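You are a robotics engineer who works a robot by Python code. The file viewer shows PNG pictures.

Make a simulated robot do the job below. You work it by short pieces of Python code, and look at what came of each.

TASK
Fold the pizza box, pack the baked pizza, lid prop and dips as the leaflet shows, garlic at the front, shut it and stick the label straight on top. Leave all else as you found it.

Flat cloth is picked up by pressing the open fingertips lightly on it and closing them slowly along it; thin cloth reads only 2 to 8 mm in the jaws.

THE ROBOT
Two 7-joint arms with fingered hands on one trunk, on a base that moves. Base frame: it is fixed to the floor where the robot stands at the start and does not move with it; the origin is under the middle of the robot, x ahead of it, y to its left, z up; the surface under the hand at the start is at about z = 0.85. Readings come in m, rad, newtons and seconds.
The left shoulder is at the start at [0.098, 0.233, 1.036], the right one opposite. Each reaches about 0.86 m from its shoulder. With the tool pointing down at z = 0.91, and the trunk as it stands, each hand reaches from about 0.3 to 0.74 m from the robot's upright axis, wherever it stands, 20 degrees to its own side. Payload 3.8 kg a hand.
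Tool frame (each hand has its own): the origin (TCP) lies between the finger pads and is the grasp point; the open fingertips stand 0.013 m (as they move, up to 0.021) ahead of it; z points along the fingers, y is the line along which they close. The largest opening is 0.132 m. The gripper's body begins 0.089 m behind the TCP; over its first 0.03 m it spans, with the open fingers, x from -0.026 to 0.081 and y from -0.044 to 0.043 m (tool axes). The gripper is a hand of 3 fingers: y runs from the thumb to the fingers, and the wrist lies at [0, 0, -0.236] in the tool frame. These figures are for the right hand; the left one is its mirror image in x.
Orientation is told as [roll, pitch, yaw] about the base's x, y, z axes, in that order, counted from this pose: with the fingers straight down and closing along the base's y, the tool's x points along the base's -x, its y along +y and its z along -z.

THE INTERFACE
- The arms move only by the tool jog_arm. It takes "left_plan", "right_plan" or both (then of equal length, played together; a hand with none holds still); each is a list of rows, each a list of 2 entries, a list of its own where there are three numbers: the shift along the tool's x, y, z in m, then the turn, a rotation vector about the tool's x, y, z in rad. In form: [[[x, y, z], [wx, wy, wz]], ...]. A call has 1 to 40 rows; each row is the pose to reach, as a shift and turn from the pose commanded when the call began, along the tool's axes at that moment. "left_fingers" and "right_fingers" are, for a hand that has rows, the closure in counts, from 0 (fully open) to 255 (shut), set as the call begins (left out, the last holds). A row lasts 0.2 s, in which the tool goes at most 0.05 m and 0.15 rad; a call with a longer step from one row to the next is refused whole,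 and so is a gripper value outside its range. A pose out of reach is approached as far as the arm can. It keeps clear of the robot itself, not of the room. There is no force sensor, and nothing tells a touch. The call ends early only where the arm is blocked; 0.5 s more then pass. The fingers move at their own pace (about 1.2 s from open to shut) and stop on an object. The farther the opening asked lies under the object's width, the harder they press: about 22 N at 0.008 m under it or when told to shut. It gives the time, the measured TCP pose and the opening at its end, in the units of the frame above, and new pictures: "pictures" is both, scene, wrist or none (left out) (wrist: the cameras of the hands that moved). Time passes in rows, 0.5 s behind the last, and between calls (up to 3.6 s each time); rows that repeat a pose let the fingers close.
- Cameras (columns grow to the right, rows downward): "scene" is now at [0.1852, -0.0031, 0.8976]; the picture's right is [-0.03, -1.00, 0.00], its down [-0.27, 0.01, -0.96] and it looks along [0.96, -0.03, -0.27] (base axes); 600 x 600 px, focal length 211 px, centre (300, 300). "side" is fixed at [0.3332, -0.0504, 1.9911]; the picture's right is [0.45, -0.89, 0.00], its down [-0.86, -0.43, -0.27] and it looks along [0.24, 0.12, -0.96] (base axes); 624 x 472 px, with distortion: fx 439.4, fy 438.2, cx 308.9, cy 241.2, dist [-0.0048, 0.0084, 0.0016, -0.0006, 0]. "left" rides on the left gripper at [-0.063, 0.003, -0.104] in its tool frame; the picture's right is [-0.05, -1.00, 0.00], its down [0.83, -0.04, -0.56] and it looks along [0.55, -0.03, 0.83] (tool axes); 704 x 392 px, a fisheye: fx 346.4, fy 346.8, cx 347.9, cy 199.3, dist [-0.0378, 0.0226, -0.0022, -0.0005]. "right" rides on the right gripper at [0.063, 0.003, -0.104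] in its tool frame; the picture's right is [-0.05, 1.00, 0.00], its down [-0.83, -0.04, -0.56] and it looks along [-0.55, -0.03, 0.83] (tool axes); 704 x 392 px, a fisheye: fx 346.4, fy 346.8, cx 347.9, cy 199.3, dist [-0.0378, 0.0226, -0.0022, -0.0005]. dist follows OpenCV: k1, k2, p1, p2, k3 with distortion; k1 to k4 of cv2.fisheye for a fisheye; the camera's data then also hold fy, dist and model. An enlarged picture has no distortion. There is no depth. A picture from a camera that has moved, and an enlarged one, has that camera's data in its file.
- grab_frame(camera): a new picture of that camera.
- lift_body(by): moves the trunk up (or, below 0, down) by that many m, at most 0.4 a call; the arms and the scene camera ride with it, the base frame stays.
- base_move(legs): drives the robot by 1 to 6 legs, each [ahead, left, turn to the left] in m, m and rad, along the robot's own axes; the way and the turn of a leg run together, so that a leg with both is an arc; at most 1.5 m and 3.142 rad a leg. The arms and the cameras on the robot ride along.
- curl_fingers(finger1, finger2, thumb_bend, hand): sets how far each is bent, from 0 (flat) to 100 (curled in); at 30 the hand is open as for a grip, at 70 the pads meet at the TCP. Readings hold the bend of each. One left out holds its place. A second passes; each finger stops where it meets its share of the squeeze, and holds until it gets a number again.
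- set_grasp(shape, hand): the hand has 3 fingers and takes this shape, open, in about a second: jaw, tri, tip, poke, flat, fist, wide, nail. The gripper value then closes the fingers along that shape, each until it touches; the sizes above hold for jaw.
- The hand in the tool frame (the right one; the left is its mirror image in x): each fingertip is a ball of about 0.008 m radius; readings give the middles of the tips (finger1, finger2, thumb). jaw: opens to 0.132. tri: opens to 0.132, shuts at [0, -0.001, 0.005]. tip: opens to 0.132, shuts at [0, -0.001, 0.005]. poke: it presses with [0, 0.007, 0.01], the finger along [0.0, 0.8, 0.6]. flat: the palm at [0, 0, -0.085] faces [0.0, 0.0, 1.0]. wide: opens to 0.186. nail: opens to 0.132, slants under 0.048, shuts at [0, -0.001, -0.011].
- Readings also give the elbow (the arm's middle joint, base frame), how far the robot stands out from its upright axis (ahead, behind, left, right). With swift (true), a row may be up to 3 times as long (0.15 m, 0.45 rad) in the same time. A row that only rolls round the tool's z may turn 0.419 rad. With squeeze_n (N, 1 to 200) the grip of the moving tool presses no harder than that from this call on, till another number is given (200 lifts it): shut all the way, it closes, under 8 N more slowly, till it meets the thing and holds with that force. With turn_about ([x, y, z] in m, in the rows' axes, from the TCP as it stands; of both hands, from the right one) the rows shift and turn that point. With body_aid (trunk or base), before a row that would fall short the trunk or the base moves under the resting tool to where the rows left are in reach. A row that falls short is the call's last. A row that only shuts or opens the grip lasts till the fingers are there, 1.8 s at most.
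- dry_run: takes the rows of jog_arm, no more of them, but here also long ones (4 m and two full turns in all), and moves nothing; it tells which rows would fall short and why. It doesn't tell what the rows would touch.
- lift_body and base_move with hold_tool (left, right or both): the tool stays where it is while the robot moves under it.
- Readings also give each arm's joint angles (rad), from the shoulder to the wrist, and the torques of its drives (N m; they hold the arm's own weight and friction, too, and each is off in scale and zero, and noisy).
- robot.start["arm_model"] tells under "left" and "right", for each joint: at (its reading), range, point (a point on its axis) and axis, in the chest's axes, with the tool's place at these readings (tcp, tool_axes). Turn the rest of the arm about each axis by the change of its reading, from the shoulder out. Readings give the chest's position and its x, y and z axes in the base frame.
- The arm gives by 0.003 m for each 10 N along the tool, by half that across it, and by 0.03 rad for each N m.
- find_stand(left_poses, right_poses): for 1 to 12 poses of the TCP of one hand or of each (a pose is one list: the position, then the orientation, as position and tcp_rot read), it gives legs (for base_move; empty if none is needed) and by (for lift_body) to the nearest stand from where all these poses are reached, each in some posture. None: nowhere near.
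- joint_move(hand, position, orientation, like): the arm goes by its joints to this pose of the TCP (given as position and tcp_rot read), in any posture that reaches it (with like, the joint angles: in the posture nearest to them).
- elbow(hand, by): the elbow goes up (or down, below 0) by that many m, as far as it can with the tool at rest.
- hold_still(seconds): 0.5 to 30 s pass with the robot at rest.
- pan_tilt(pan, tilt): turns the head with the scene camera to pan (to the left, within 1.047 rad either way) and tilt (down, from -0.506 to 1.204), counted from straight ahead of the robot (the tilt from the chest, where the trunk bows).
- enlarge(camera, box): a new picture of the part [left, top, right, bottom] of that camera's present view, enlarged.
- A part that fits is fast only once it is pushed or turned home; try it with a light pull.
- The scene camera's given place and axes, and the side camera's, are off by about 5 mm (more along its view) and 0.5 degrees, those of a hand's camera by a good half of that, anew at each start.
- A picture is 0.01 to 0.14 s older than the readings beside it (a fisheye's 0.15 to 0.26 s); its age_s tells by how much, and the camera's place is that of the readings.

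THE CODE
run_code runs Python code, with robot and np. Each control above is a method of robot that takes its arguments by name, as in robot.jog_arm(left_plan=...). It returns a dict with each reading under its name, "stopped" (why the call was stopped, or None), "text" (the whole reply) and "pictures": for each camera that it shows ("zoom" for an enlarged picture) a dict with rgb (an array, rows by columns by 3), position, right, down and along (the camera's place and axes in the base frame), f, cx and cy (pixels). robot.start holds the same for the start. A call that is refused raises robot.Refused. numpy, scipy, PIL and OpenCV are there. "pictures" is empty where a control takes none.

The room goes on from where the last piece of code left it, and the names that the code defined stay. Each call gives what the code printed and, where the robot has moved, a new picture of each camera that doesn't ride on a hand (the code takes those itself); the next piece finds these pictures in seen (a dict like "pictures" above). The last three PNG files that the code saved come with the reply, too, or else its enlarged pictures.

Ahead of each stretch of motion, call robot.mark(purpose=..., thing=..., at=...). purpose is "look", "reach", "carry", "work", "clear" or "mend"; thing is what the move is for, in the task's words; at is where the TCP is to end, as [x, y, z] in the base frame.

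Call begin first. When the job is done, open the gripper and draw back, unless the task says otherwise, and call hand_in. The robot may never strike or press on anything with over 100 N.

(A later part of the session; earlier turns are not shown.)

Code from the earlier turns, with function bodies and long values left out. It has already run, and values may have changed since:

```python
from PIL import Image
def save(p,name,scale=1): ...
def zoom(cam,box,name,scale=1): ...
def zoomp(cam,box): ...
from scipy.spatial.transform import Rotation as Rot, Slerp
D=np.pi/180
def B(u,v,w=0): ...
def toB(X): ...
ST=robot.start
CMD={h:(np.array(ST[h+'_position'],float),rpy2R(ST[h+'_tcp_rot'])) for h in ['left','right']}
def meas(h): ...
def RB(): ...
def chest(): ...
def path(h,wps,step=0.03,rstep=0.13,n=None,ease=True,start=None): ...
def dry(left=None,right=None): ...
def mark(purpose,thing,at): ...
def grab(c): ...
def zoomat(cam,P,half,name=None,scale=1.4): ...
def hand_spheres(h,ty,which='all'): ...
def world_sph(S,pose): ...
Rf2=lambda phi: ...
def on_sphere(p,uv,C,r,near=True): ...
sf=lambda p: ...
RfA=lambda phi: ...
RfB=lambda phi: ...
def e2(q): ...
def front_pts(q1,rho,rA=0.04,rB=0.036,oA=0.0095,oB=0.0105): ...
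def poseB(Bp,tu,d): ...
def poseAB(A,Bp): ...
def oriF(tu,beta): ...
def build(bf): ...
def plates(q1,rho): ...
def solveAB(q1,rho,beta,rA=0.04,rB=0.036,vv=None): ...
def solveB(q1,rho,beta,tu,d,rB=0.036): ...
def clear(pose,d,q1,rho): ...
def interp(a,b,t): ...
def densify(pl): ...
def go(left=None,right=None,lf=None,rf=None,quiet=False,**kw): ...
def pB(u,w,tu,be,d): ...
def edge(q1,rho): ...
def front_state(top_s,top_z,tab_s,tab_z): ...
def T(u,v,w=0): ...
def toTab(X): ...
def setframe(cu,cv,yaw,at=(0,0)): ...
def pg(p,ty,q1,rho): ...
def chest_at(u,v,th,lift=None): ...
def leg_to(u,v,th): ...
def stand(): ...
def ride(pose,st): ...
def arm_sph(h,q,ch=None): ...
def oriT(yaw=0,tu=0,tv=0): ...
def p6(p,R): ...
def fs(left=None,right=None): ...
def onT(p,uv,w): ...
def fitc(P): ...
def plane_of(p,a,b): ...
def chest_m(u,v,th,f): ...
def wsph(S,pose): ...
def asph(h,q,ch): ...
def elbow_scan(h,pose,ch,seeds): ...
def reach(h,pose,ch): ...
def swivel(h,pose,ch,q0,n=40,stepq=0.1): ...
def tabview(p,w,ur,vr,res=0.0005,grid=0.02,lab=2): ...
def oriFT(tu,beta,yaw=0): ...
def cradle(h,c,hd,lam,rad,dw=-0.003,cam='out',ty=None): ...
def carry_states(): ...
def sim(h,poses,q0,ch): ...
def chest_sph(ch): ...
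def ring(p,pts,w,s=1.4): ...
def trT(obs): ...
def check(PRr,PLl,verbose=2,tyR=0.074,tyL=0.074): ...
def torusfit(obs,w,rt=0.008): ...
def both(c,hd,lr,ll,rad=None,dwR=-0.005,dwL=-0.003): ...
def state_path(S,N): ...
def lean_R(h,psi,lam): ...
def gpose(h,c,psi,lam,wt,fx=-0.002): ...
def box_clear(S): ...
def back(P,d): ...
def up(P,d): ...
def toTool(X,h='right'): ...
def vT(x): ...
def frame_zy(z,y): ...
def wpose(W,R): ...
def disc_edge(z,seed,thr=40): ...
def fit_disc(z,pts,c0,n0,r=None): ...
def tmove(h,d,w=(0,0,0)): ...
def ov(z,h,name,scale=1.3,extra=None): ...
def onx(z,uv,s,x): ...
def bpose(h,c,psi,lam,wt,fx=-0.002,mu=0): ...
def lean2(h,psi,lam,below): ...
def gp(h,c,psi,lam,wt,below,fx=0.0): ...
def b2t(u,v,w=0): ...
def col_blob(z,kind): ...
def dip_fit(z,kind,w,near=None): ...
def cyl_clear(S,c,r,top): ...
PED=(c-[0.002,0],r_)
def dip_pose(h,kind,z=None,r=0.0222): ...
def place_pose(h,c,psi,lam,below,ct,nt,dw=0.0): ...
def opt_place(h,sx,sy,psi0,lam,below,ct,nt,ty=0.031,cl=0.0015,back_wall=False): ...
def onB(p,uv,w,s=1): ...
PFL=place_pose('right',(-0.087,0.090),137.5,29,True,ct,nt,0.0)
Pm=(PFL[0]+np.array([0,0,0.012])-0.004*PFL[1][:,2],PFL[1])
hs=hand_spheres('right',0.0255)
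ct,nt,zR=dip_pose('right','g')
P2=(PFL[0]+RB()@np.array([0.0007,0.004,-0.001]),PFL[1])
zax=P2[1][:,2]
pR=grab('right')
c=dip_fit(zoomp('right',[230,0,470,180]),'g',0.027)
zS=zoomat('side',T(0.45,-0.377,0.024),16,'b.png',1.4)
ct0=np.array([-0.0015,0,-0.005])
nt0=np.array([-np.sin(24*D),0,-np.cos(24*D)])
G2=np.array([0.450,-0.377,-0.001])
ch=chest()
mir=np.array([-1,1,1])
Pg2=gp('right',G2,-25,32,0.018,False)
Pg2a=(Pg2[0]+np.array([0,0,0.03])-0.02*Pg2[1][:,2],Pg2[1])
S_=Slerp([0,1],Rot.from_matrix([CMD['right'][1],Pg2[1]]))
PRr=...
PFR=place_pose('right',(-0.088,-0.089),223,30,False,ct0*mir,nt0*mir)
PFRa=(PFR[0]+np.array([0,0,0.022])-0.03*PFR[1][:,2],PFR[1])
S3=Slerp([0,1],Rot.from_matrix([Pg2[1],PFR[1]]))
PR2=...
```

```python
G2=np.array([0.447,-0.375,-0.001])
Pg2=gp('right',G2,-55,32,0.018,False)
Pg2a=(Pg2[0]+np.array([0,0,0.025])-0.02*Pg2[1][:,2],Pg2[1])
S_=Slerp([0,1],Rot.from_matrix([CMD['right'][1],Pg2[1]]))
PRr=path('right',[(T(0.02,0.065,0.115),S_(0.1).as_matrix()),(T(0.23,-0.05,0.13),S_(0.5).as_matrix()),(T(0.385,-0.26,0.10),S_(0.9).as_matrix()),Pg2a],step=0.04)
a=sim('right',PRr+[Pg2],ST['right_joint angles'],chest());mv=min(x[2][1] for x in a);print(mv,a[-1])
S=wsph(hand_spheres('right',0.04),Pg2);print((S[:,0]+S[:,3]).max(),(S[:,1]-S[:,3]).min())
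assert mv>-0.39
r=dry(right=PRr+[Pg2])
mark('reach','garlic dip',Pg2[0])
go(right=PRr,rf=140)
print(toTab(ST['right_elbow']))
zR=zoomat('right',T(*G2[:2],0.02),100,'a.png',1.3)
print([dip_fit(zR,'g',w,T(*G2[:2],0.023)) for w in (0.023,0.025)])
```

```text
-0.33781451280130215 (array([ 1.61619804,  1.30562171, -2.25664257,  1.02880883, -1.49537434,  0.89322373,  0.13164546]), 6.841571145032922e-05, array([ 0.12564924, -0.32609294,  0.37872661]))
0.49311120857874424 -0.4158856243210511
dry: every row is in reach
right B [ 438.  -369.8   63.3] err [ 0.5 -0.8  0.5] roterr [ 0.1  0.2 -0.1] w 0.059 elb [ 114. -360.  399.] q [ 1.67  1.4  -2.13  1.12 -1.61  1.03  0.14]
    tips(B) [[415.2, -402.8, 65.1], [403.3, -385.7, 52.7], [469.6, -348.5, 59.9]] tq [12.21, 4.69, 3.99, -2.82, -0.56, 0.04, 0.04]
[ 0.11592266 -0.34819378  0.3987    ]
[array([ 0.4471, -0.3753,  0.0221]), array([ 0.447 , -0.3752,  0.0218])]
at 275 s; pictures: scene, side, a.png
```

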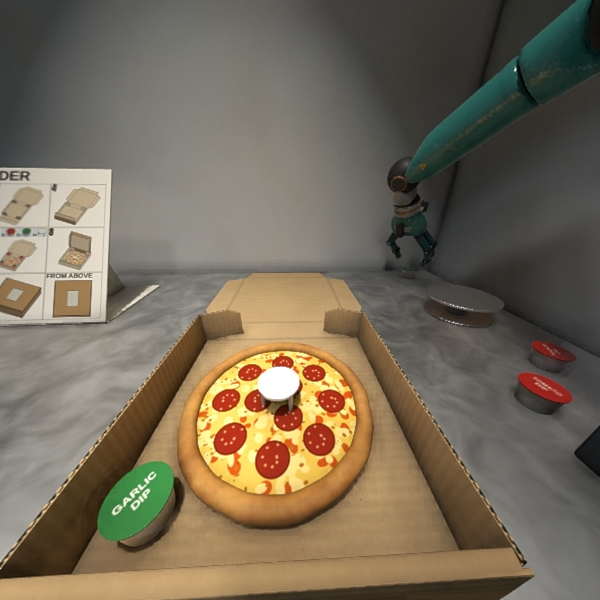

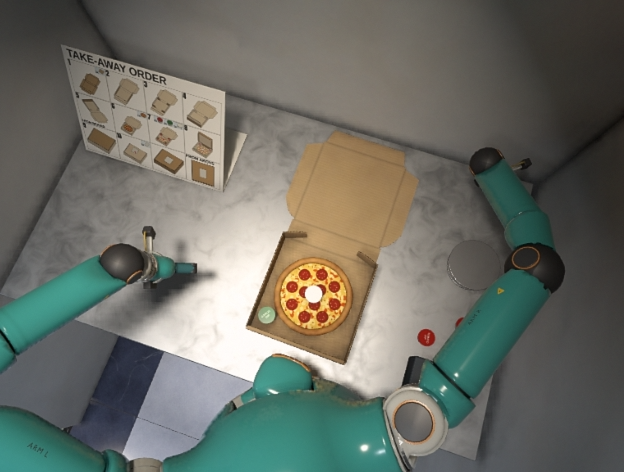

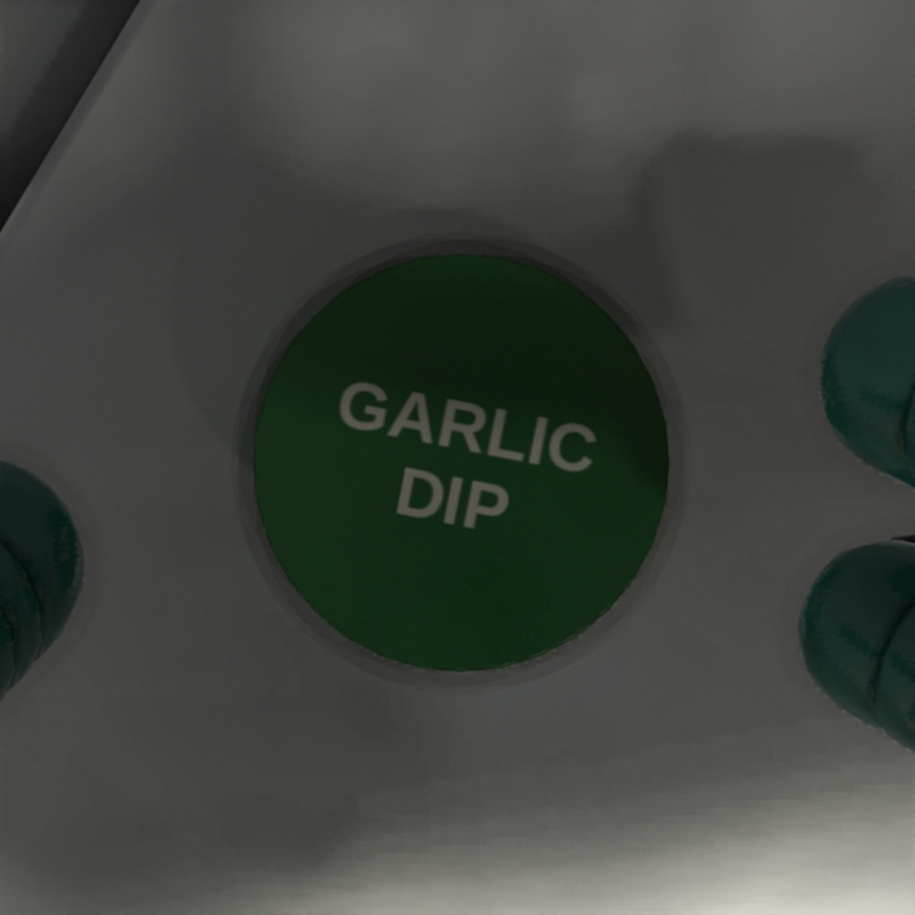

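```python
G2=np.array([0.4468,-0.3745,-0.001])
Pg2=gp('right',G2,-55,32,0.0175,False,fx=-0.003)
go(right=path('right',[(Pg2[0]+np.array([0,0,0.014])-0.003*Pg2[1][:,2],Pg2[1]),Pg2],step=0.012))
go(right=[Pg2]*4,rf=255,squeeze_n=5,quiet=True);print(ST['right_fingertips'],ST['right_gripper_width'])
ct,nt,zR=dip_pose('right','g');save(zR,'a.png',1.0)
mark('carry','garlic dip',PFR[0])
go(right=[up(Pg2,d) for d in (0.004,0.012,0.025)])
ct,nt,zR=dip_pose('right','g');save(zR,'b.png',1.0);print(ST['right_fingertips'])
```

```text
right B [ 445.7 -380.3   21.3] err [ 0.3 -0.8  1. ] roterr [ 0.2  0.1 -0.2] w 0.059 elb [ 120. -348.  369.] q [ 1.54  1.33 -2.11  1.01 -1.56  0.94  0.12]
    tips(B) [[422.9, -413.2, 23.1], [411.0, -396.1, 10.6], [477.3, -358.9, 17.9]] tq [11.88, 6.42, 3.32, -3.03, -0.48, -0.05, 0.07]
[[0.0124, 0.0227, 0.005], [-0.0118, 0.0251, 0.0048], [0.0, -0.0248, 0.0048]] 0.0321
lid centre(tool) [ 0.0425 -0.0029 -0.1138] normal(tool) [ 0.498 -0.007 -0.867] lean 29.8 side -0.4 world tilt [-0.8  1.8] B [ 0.434  -0.3591  0.1406] res 0.00000
right B [ 445.7 -379.1   45.9] err [0.3 0.4 0.6] roterr [ 0.2  0.1 -0.2] w 0.0325 elb [ 119. -356.  382.] q [ 1.6   1.37 -2.11  1.05 -1.58  0.99  0.1 ]
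    tips(B) [[435.5, -403.2, 48.0], [421.0, -387.9, 35.6], [467.2, -366.6, 41.8]] tq [11.71, 5.06, 3.97, -3.56, -0.5, 0.07, -0.01]
Traceback (most recent call last):
  File "code188", line 8, in <module>
    ct,nt,zR=dip_pose('right','g');save(zR,'b.png',1.0);print(ST['right_fingertips'])
             ~~~~~~~~^^^^^^^^^^^^^
  File "code179", line 4, in dip_pose
    p,R=meas(h);q=proj(z,p)[0];c=sorted(cs,key=lambda c:np.linalg.norm(c[:,0].mean(0)-q))[0]
                                 ~~~~~~~~~~~~~~~~~~~~~~~~~~~~~~~~~~~~~~~~~~~~~~~~~~~~~~~~^^^
IndexError: list index out of range
at 279 s; pictures: scene, side, a.png
```

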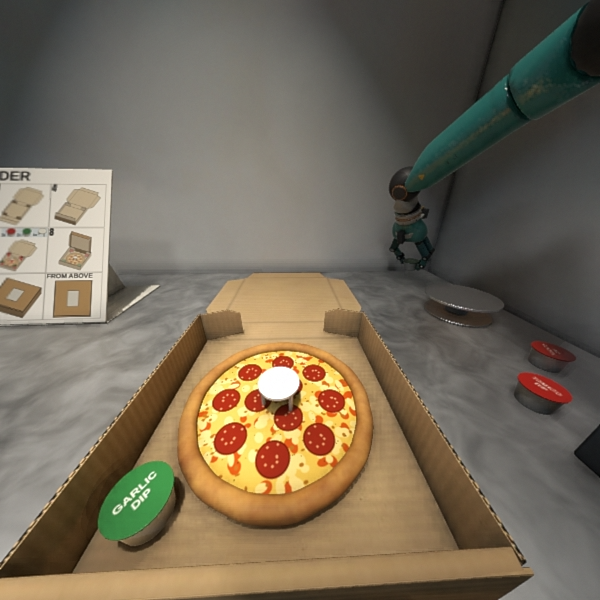

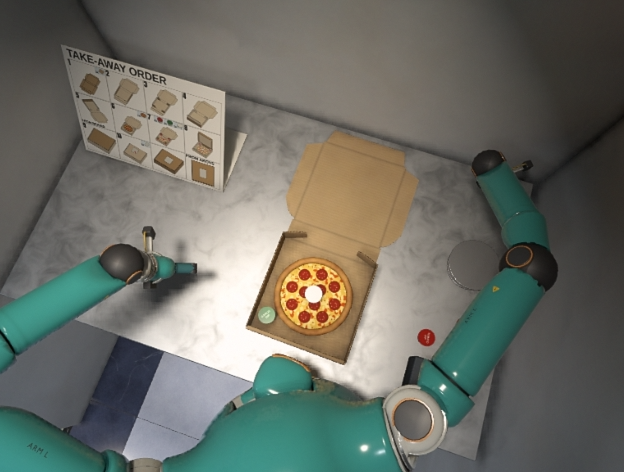

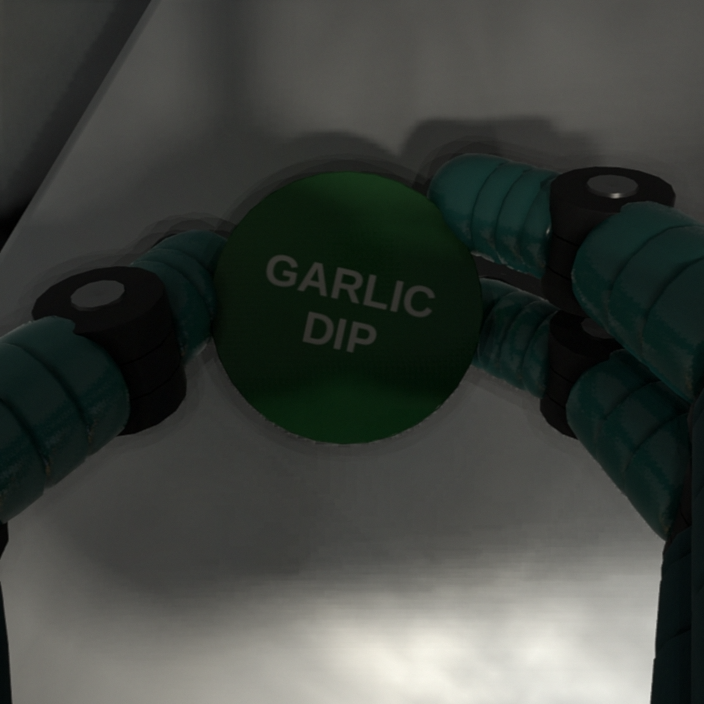

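```python
zR=zoom('right',[200,90,500,330],'a.png',1.0)
zH=zoomat('scene',meas('right')[0],18,'b.png',1.4)
im=np.clip(zH['rgb'].astype(float)*2.2,0,255).astype(np.uint8);Image.fromarray(im).resize((840,840)).save('b.png')
print(ST['right_fingertips'])
```

```text
[[0.0126, 0.0224, 0.0053], [-0.0118, 0.0251, 0.0048], [0.0, -0.0248, 0.0048]]
at 279 s; pictures: a.png, b.png
```

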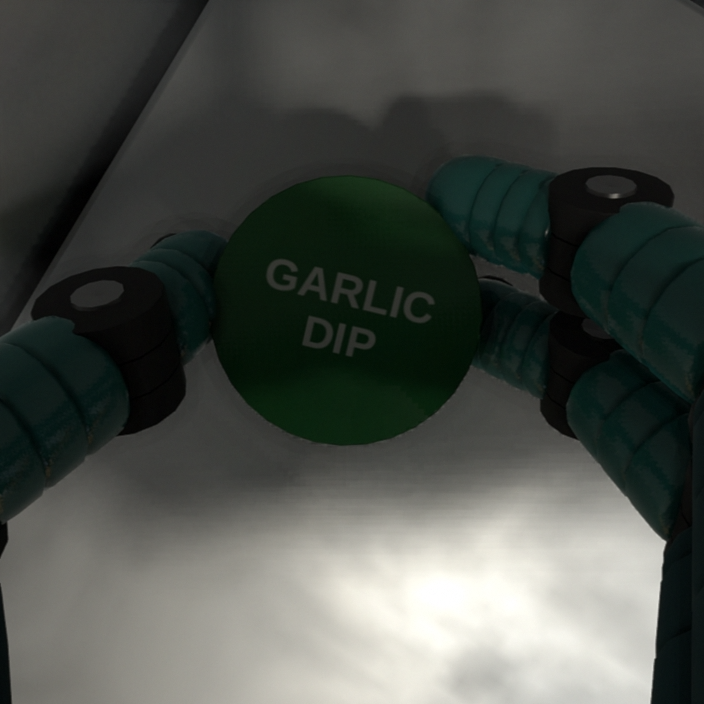

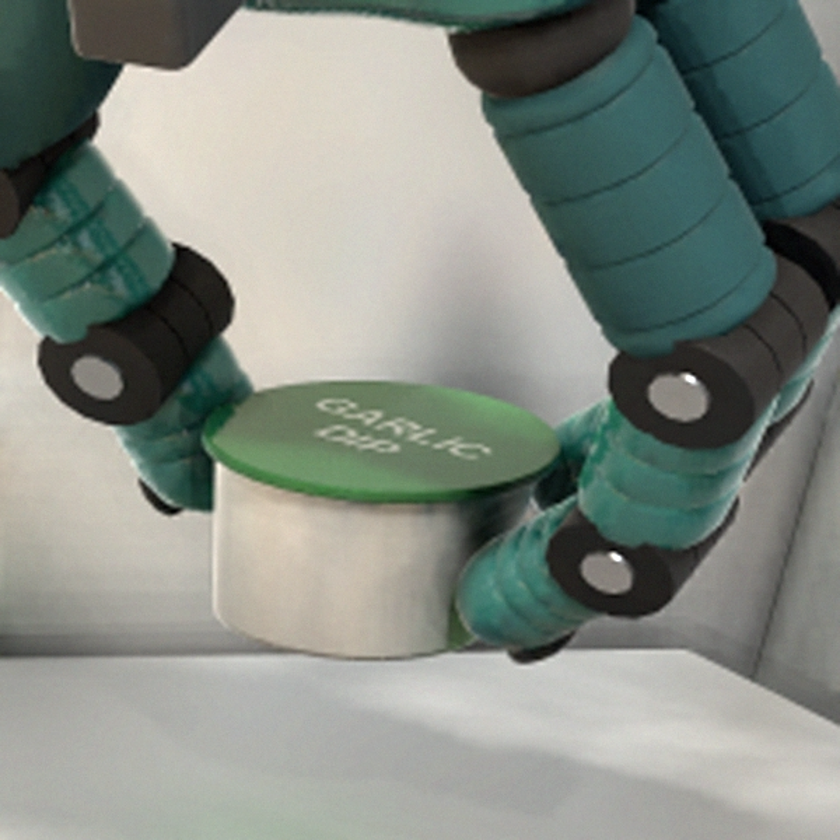

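```python
ct=np.array([0.0003,0,-0.0025]);nt=np.array([np.sin(28*D),0,-np.cos(28*D)])
print(opt_place('right',-1,-1,221,31,False,ct,nt))
PFR=place_pose('right',(-0.087,-0.091),223,31,False,ct,nt)
PFRa=(PFR[0]+np.array([0,0,0.022])-0.03*PFR[1][:,2],PFR[1])
S3=Slerp([0,1],Rot.from_matrix([Pg2[1],PFR[1]]))
PR2=path('right',[(T(0.40,-0.31,0.095),S3(0.08).as_matrix()),(T(0.18,-0.15,0.125),S3(0.55).as_matrix()),(T(-0.015,-0.065,0.105),S3(0.97).as_matrix()),PFRa],step=0.037)
a=sim('right',PR2+[PFR],ST['right_joint angles'],chest());mv=min(x[2][1] for x in a);print(mv,a[-1])
assert mv>-0.39
r=dry(right=PR2+[PFR])
go(right=PR2)
pR=grab('right');save(pR,'a.png',1.6)
zS=zoomat('side',B(-0.08,-0.08,0.03),55,'b.png',1.6)
zH=zoomat('scene',meas('right')[0],110,'c.png',1.6)
ct_,nt_,zR=dip_pose('right','g')
```

```text
(array([ 87. ,  91. , 222.5]), array([1.5, 1.5, 6.9]))
-0.3432477536860162 (array([ 1.8683893 ,  0.93371273, -2.0573547 ,  2.23120096, -1.10669092,  1.02547182,  2.70548605]), 2.3149735364723112e-05, array([ 0.1316966 , -0.18954235,  0.41898631]))
dry: every row is in reach
right B [-76.5 -81.5  73.7] err [-0.9 -1.1  1.4] roterr [ 0.2 -0.1  0.3] w 0.0309 elb [ 114. -214.  455.] q [ 1.98  0.99 -2.02  2.23 -0.98  1.11  2.64]
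    tips(B) [[-101.0, -74.8, 74.8], [-88.1, -57.9, 63.6], [-61.2, -101.2, 69.6]] tq [11.3, 3.07, 4.78, -0.26, 0.45, 0.21, -0.03]
lid centre(tool) [-0.0018  0.0008 -0.0072] normal(tool) [ 0.355  0.01  -0.935] lean 20.8 side 0.6 world tilt [6.9 7.2] B [-0.0732 -0.0773  0.079 ] res 0.00005
at 283 s; pictures: scene, side, a.png, b.png, c.png
```

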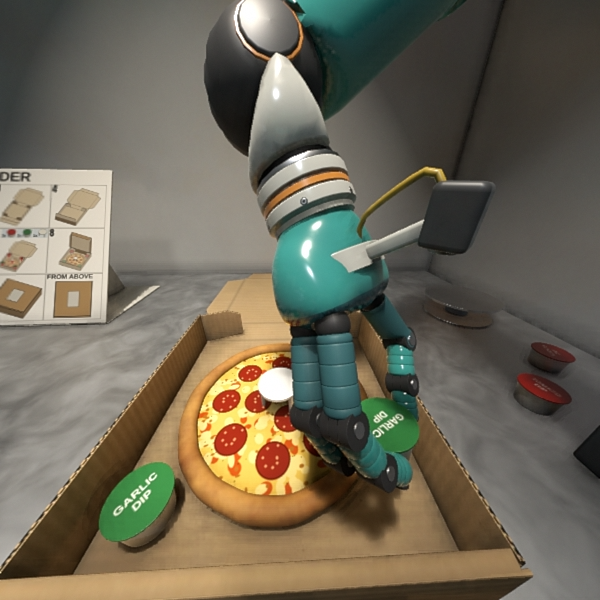

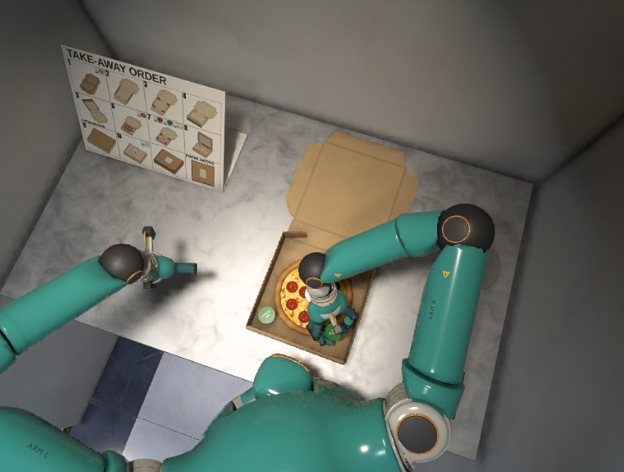

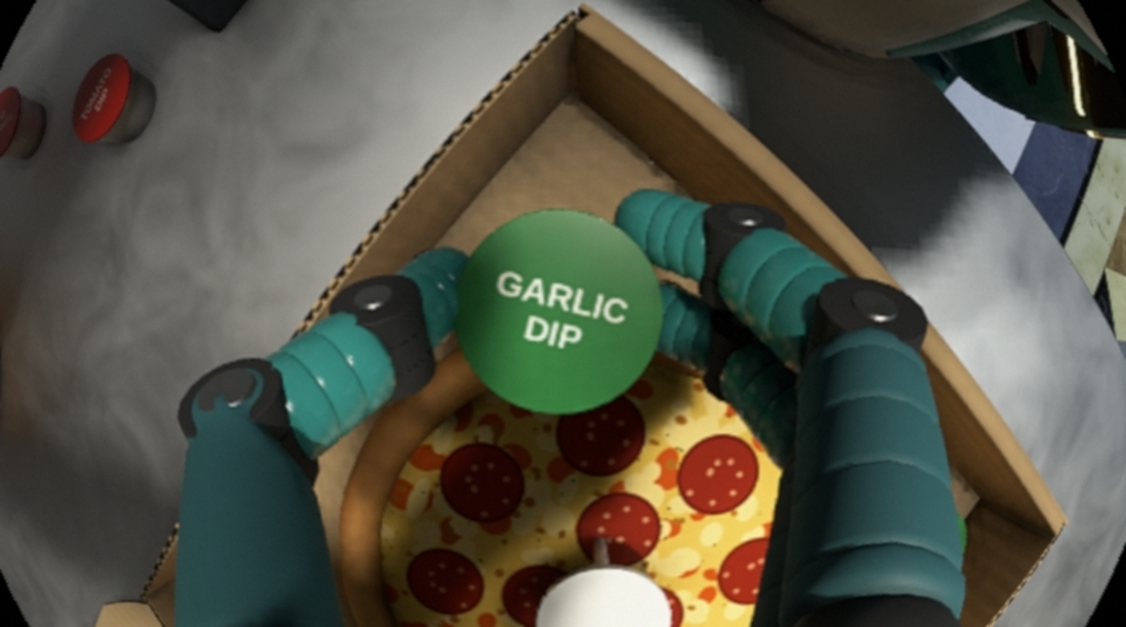

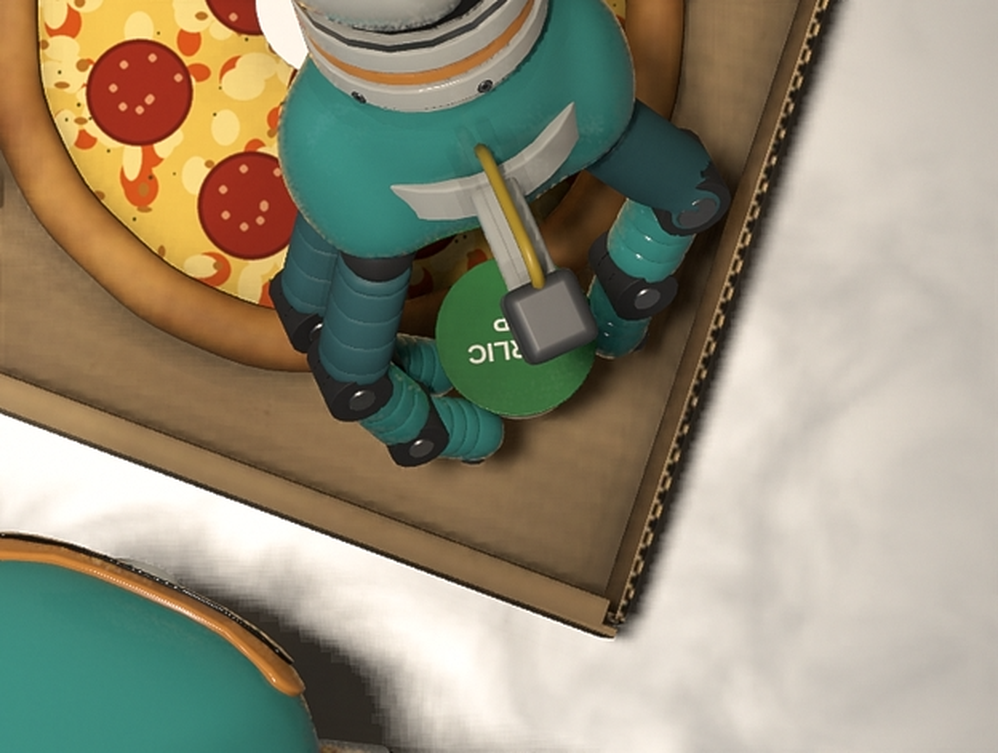

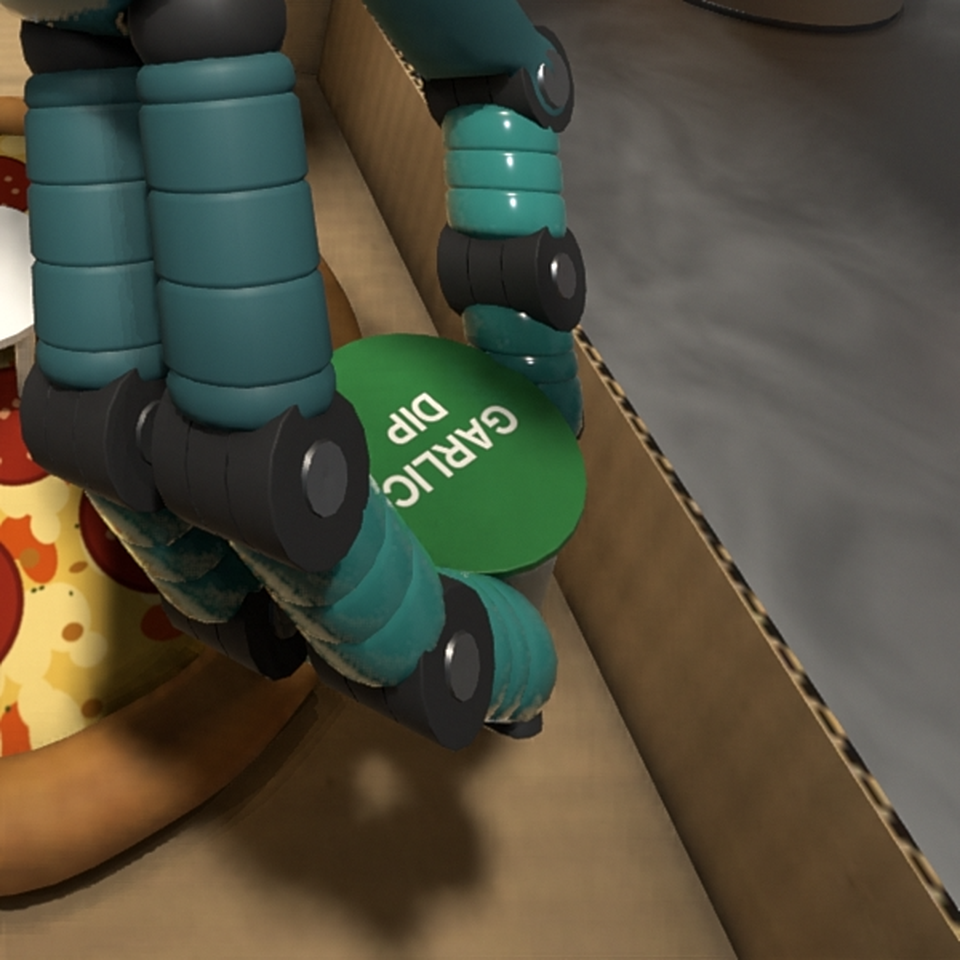

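```python
for nm,w,pts in [('right wall foot',0.002,[(568,100),(500,172),(455,225)]),('right wall top',0.054,[(570,15),(440,150),(320,305)]),('front foot',0.002,[(585,103),(640,150),(680,185)]),('front top in',0.058,[(590,38),(700,122),(820,240)]),('crust',0.008,[(345,500),(375,420),(430,370)])]:
    X=np.array([onB(pR,uv,w,1.6) for uv in pts]);print(nm,X[:,:2].round(4).tolist(),np.hypot(X[:,0],X[:,1]).round(4) if nm=='crust' else '')
ct=np.array([-0.0018,0.0005,-0.006]);nt=np.array([np.sin(22*D),0,-np.cos(22*D)])
for lam in (27,29,31):
    print(lam,opt_place('right',-1,-1,222,lam,False,ct,nt))
```

```text
right wall foot [[-0.1308, -0.1248], [-0.0944, -0.1255], [-0.0697, -0.1253]] 
right wall top [[-0.1374, -0.1293], [-0.0847, -0.1297], [-0.0311, -0.129]] 
front foot [[-0.1339, -0.1194], [-0.1331, -0.093], [-0.1329, -0.0741]] 
front top in [[-0.1336, -0.1191], [-0.1343, -0.0822], [-0.1331, -0.0376]] 
crust [[0.0377, -0.0924], [0.0027, -0.1023], [-0.0259, -0.0981]] [0.0998 0.1023 0.1015]
27 (array([ 84.9,  86.7, 221.4]), array([1.5, 1.5, 4.1]))
29 (array([ 85.6,  88.7, 222.4]), array([1.5, 1.5, 5.8]))
31 (array([ 86.5,  89.9, 222.5]), array([1.5, 1.5, 6.8]))
at 283 s; pictures: none, as the robot has not moved
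```

```python
PFR=place_pose('right',(-0.0875,-0.0875),223,29,False,ct,nt,-0.0007)
Pm=(PFR[0]+np.array([0,0,0.012])-0.004*PFR[1][:,2],PFR[1])
PRr=path('right',[Pm,PFR],step=0.012)
hs=hand_spheres('right',0.025)
print([np.round(np.array(box_clear(world_sph(hs,p)))*1000,1).tolist() for p in PRr]);S=world_sph(hs,PFR);print((S[:,2]-S[:,3]).min())
go(right=PRr)
pR=grab('right');save(pR,'a.png',1.6)
zS=zoomat('side',B(-0.08,-0.08,0.03),45,'b.png',1.6)
zH=zoomat('scene',B(-0.085,-0.088,0.015),100,'c.png',1.6)
```

```text
[[18.4, 14.8, 28.1], [14.0, 9.0, 20.3], [10.6, 5.9, 12.8], [7.4, 3.1, 8.0], [4.3, 1.5, 5.2]]
0.0036573923317405697
right B [-87.7 -90.9  23.7] err [ 0.6 -1.9  0.9] roterr [0.3 0.  0.1] w 0.0309 elb [ 123. -200.  429.] q [ 1.9   0.92 -2.09  2.26 -1.14  0.98  2.74]
    tips(B) [[-112.3, -84.2, 24.4], [-99.0, -67.0, 13.9], [-72.4, -110.5, 19.4]] tq [11.45, 3.28, 4.15, 0.43, 0.15, 0.08, 0.01]
at 285 s; pictures: scene, side, a.png, b.png, c.png
```

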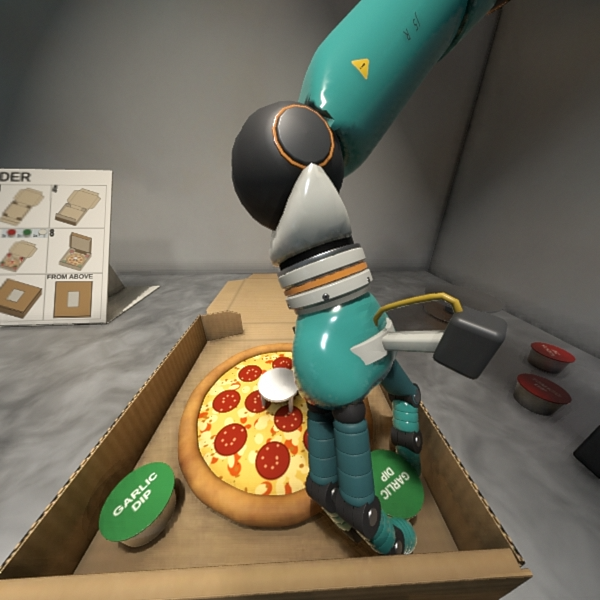

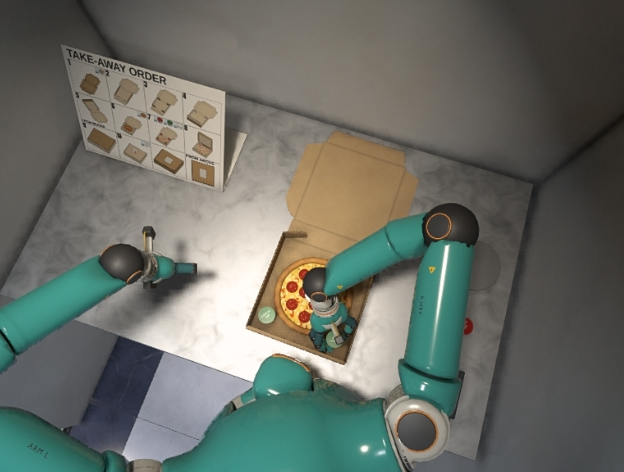

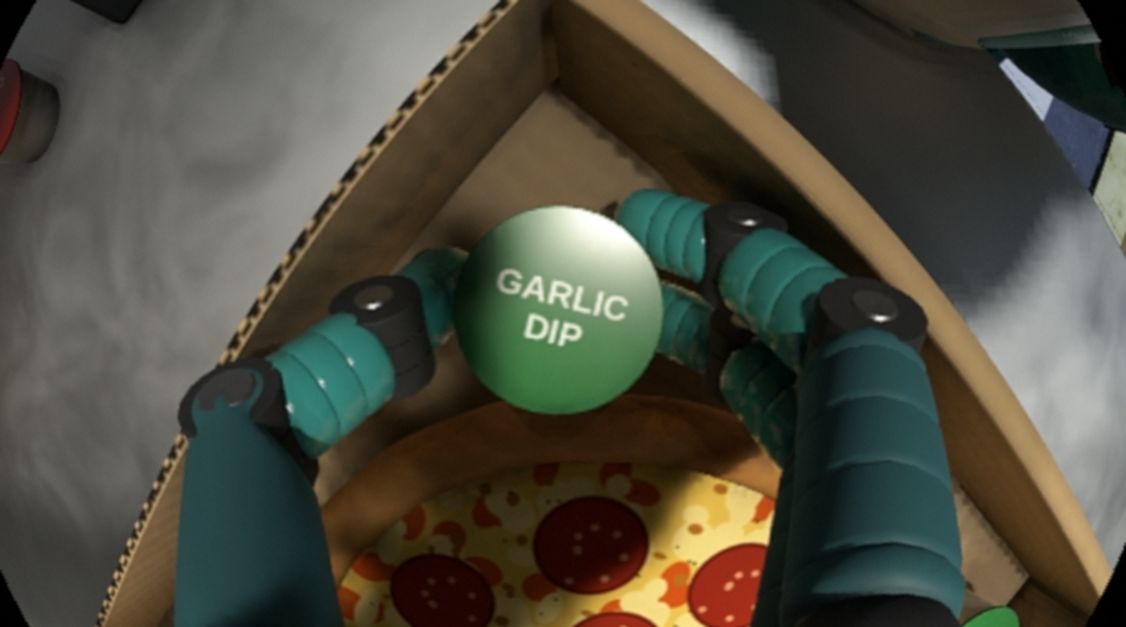

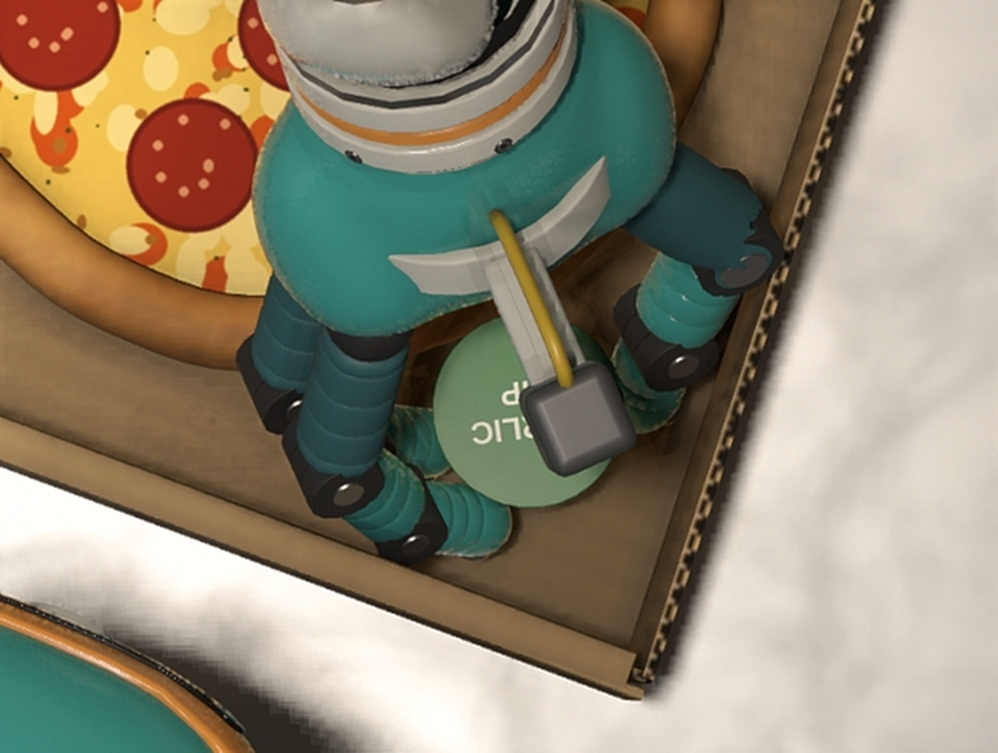

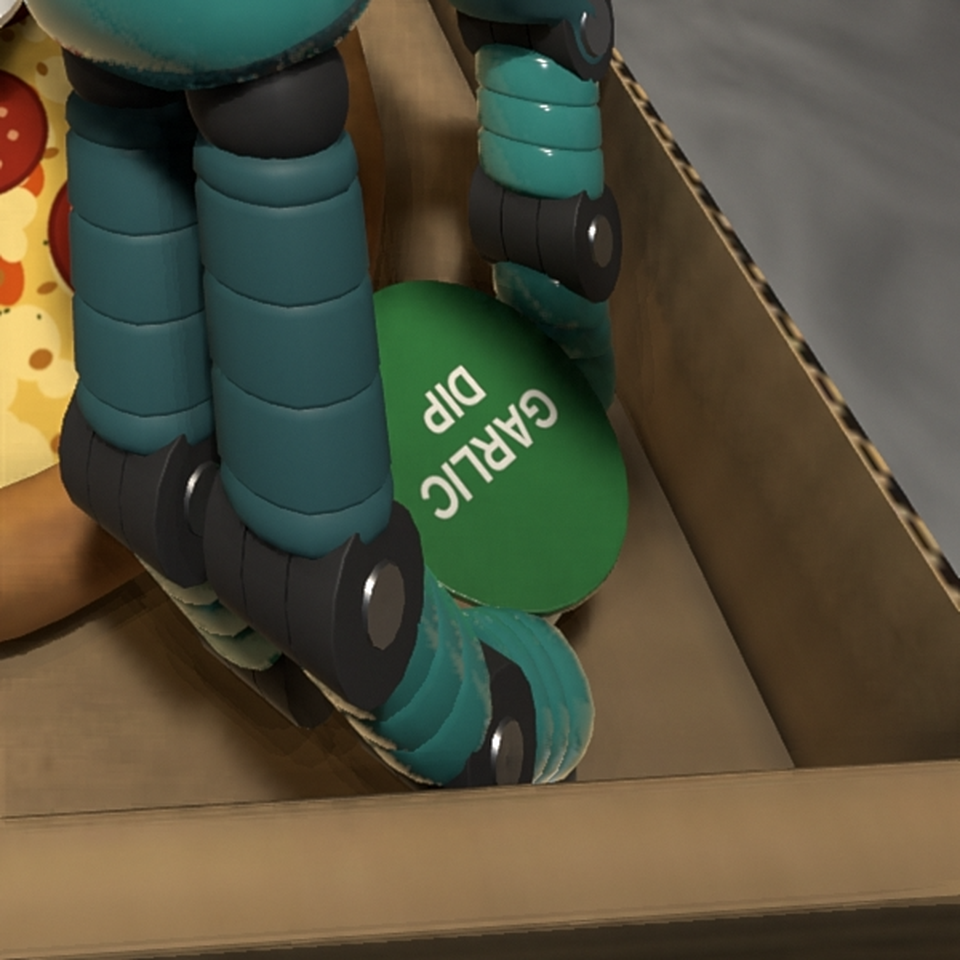

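```python
P2=(PFR[0]+RB()@np.array([-0.0005,0.0,0]),PFR[1])
mark('clear','garlic dip',back(P2,0.06)[0])
zax=P2[1][:,2]
go(right=[P2,P2]+[(P2[0]-d*zax+np.array([0,0,e]),P2[1]) for d,e in [(0.004,0.001),(0.014,0.003),(0.030,0.007),(0.05,0.014)]],rf=170)
pR=grab('right');save(pR,'a.png',1.6)
zS=zoomat('side',B(-0.08,-0.08,0.03),45,'b.png',1.6)
for nm,c in [('tom2',(0.0,-0.284)),('tom1',(0.057,-0.370))]:
    z=zoomat('side',T(*c,0.024),16);print(nm,dip_fit(z,'r',0.023,T(*c,0.023)))
```

```text
right B [-71.9 -74.8  82. ] err [-0.9 -2.5  1.5] roterr [0.3 0.  0.1] w 0.0444 elb [ 117. -219.  462.] q [ 2.    1.   -2.    2.23 -0.98  1.12  2.65]
    tips(B) [[-102.1, -61.2, 82.2], [-87.0, -47.9, 72.4], [-51.9, -99.3, 77.9]] tq [11.58, 1.99, 5.07, -0.57, 0.45, 0.26, 0.01]
Traceback (most recent call last):
  File "code193", line 8, in <module>
    z=zoomat('side',T(*c,0.024),16);print(nm,dip_fit(z,'r',0.023,T(*c,0.023)))
                                             ~~~~~~~^^^^^^^^^^^^^^^^^^^^^^^^^
  File "code174", line 14, in dip_fit
    c=cs[0][:,0].astype(float);P=np.array([onT(z,uv,w)[:2] for uv in c[::3]])
      ~~^^^
IndexError: list index out of range
at 287 s; pictures: scene, side, a.png, b.png
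```

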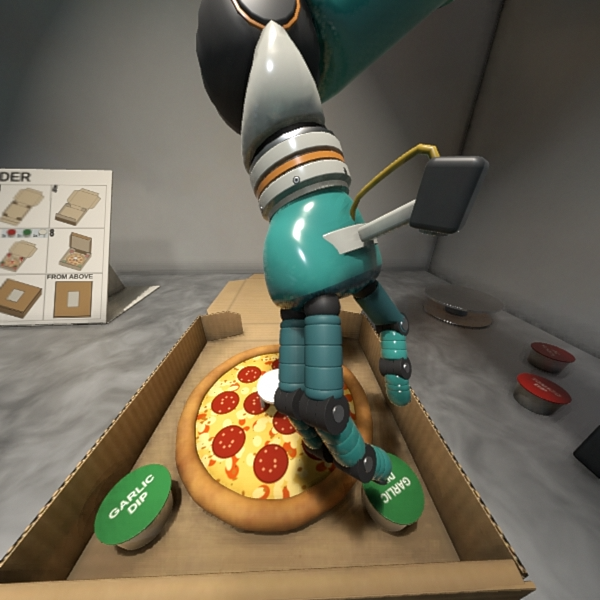

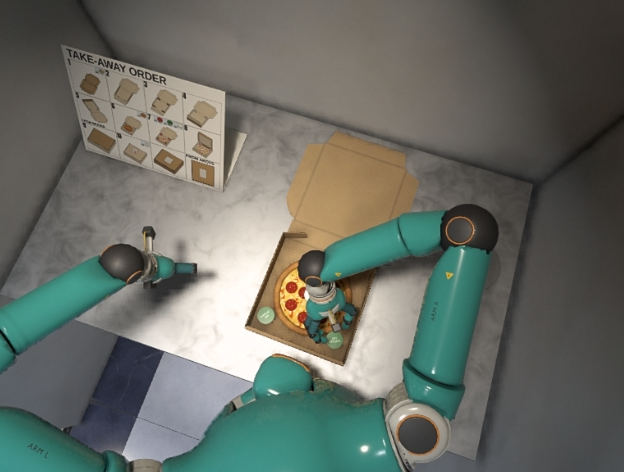

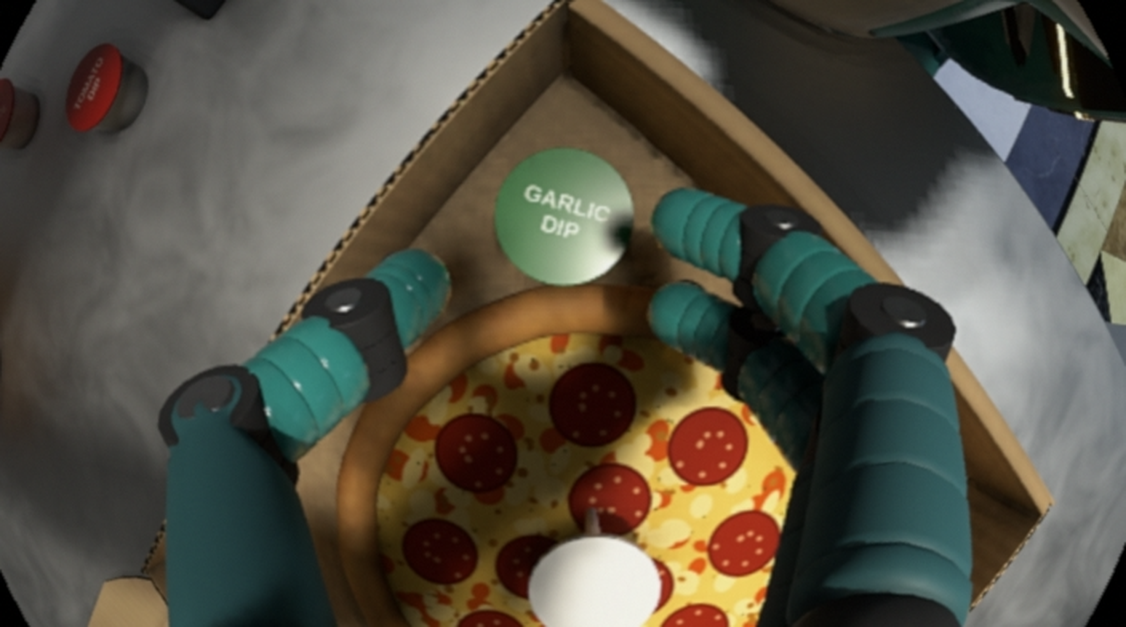

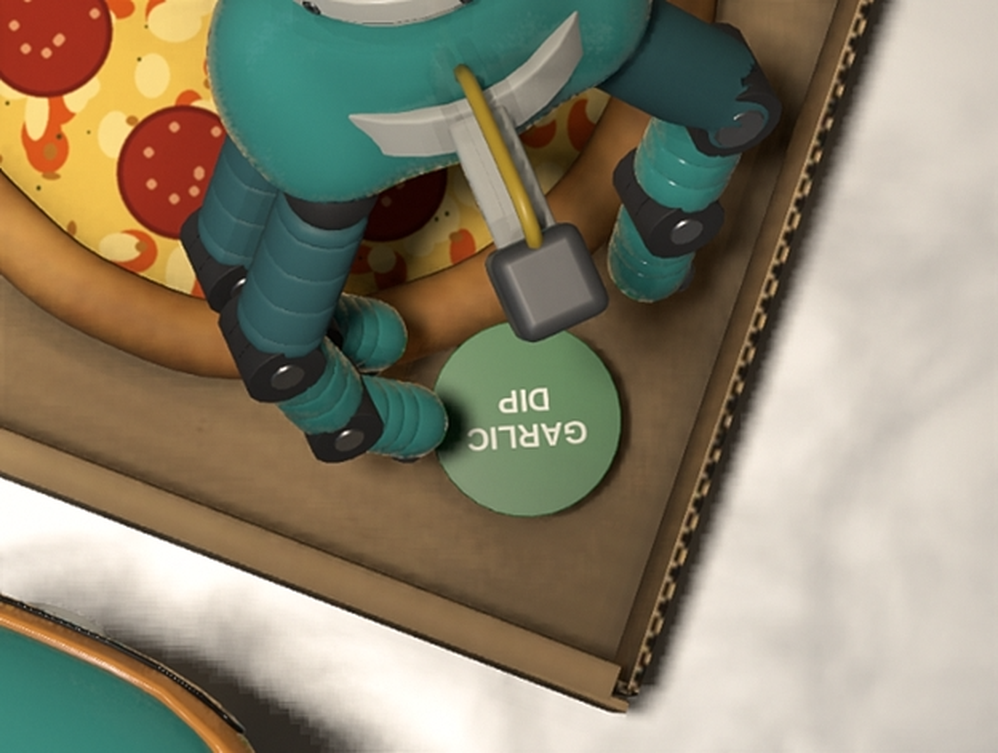

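```python
pH=grab('scene')
zA=zoomat('side',B(-0.13,0.125,0.05),20,'a.png',1.4)
zB=zoomat('side',B(-0.13,-0.125,0.05),20,'b.png',1.4)
zC=zoomat('side',B(0.16,0.11,0.02),35,'c.png',1.4)
ch=chest()
TM2=np.array([0.0,-0.284,-0.001]);TM1=np.array([0.057,-0.370,-0.001])
for nm,c in (('tom2',TM2),('tom1',TM1)):
  for psi in (200,225,250,275,300):
    P=gp('right',c,psi,32,0.018,False,-0.002)
    PP=path('right',[(T(-0.02,-0.1,0.12),Slerp([0,1],Rot.from_matrix([CMD['right'][1],P[1]]))(0.3).as_matrix()),up(P,0.08),P])
    a=sim('right',PP,ST['right_joint angles'],ch)
    S=wsph(hand_spheres('right',0.04),P)
    print(nm,psi,round(reach('right',P,ch)[0],3),a[-1][0].round(2),a[-1][2].round(3),'min elbow v',round(min(x[2][1] for x in a),3),'ped',round(cyl_clear(S,PED[0],PED[1],0.036),3),'other',round(cyl_clear(S,(TM1 if nm=='tom2' else TM2),0.022,0.023),3),'min u',(S[:,0]-S[:,3])[S[:,2]<0.08].min().round(3))
```

```text
tom2 200 0.335 [ 1.87  1.76 -2.4   2.23 -1.26  1.19  2.3 ] [ 0.046 -0.444  0.429] min elbow v -0.483 ped 0.097 other 0.022 min u -0.035
tom2 225 0.31 [ 1.84  1.63 -2.34  2.32 -1.43  1.25  2.19] [ 0.074 -0.409  0.43 ] min elbow v -0.453 ped 0.089 other 0.028 min u -0.047
tom2 250 0.275 [ 1.98  1.42 -2.53  2.44 -1.62  1.19  2.11] [ 0.1   -0.351  0.449] min elbow v -0.406 ped 0.096 other 0.041 min u -0.061
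tom2 275 0.234 [ 1.95  1.24 -2.54  2.48 -1.8   1.21  1.99] [ 0.119 -0.297  0.444] min elbow v -0.356 ped 0.111 other 0.056 min u -0.072
tom2 300 0.193 [ 1.87  1.08 -2.54  2.48 -1.99  1.24  1.86] [ 0.132 -0.247  0.423] min elbow v -0.321 ped 0.125 other 0.07 min u -0.079
tom1 200 0.4 [ 1.9   1.9  -2.46  1.97 -1.26  1.32  1.96] [ 0.013 -0.475  0.424] min elbow v -0.509 ped 0.052 other 0.028 min u 0.022
tom1 225 0.364 [ 1.89  1.85 -2.43  2.11 -1.48  1.35  1.82] [ 0.027 -0.463  0.427] min elbow v -0.5 ped 0.033 other 0.02 min u 0.01
tom1 250 0.319 [ 1.88  1.82 -2.44  2.29 -1.74  1.38  1.69] [ 0.032 -0.458  0.427] min elbow v -0.499 ped 0.025 other 0.018 min u -0.004
tom1 275 0.271 [ 1.92  1.84 -2.53  2.46 -2.06  1.41  1.53] [ 0.028 -0.462  0.427] min elbow v -0.513 ped 0.034 other 0.033 min u -0.015
tom1 300 0.23 [ 1.83  1.87 -2.54  2.48 -2.32  1.35  1.21] [ 0.019 -0.471  0.422] min elbow v -0.533 ped 0.045 other 0.054 min u -0.022
at 287 s; pictures: a.png, b.png, c.png
```

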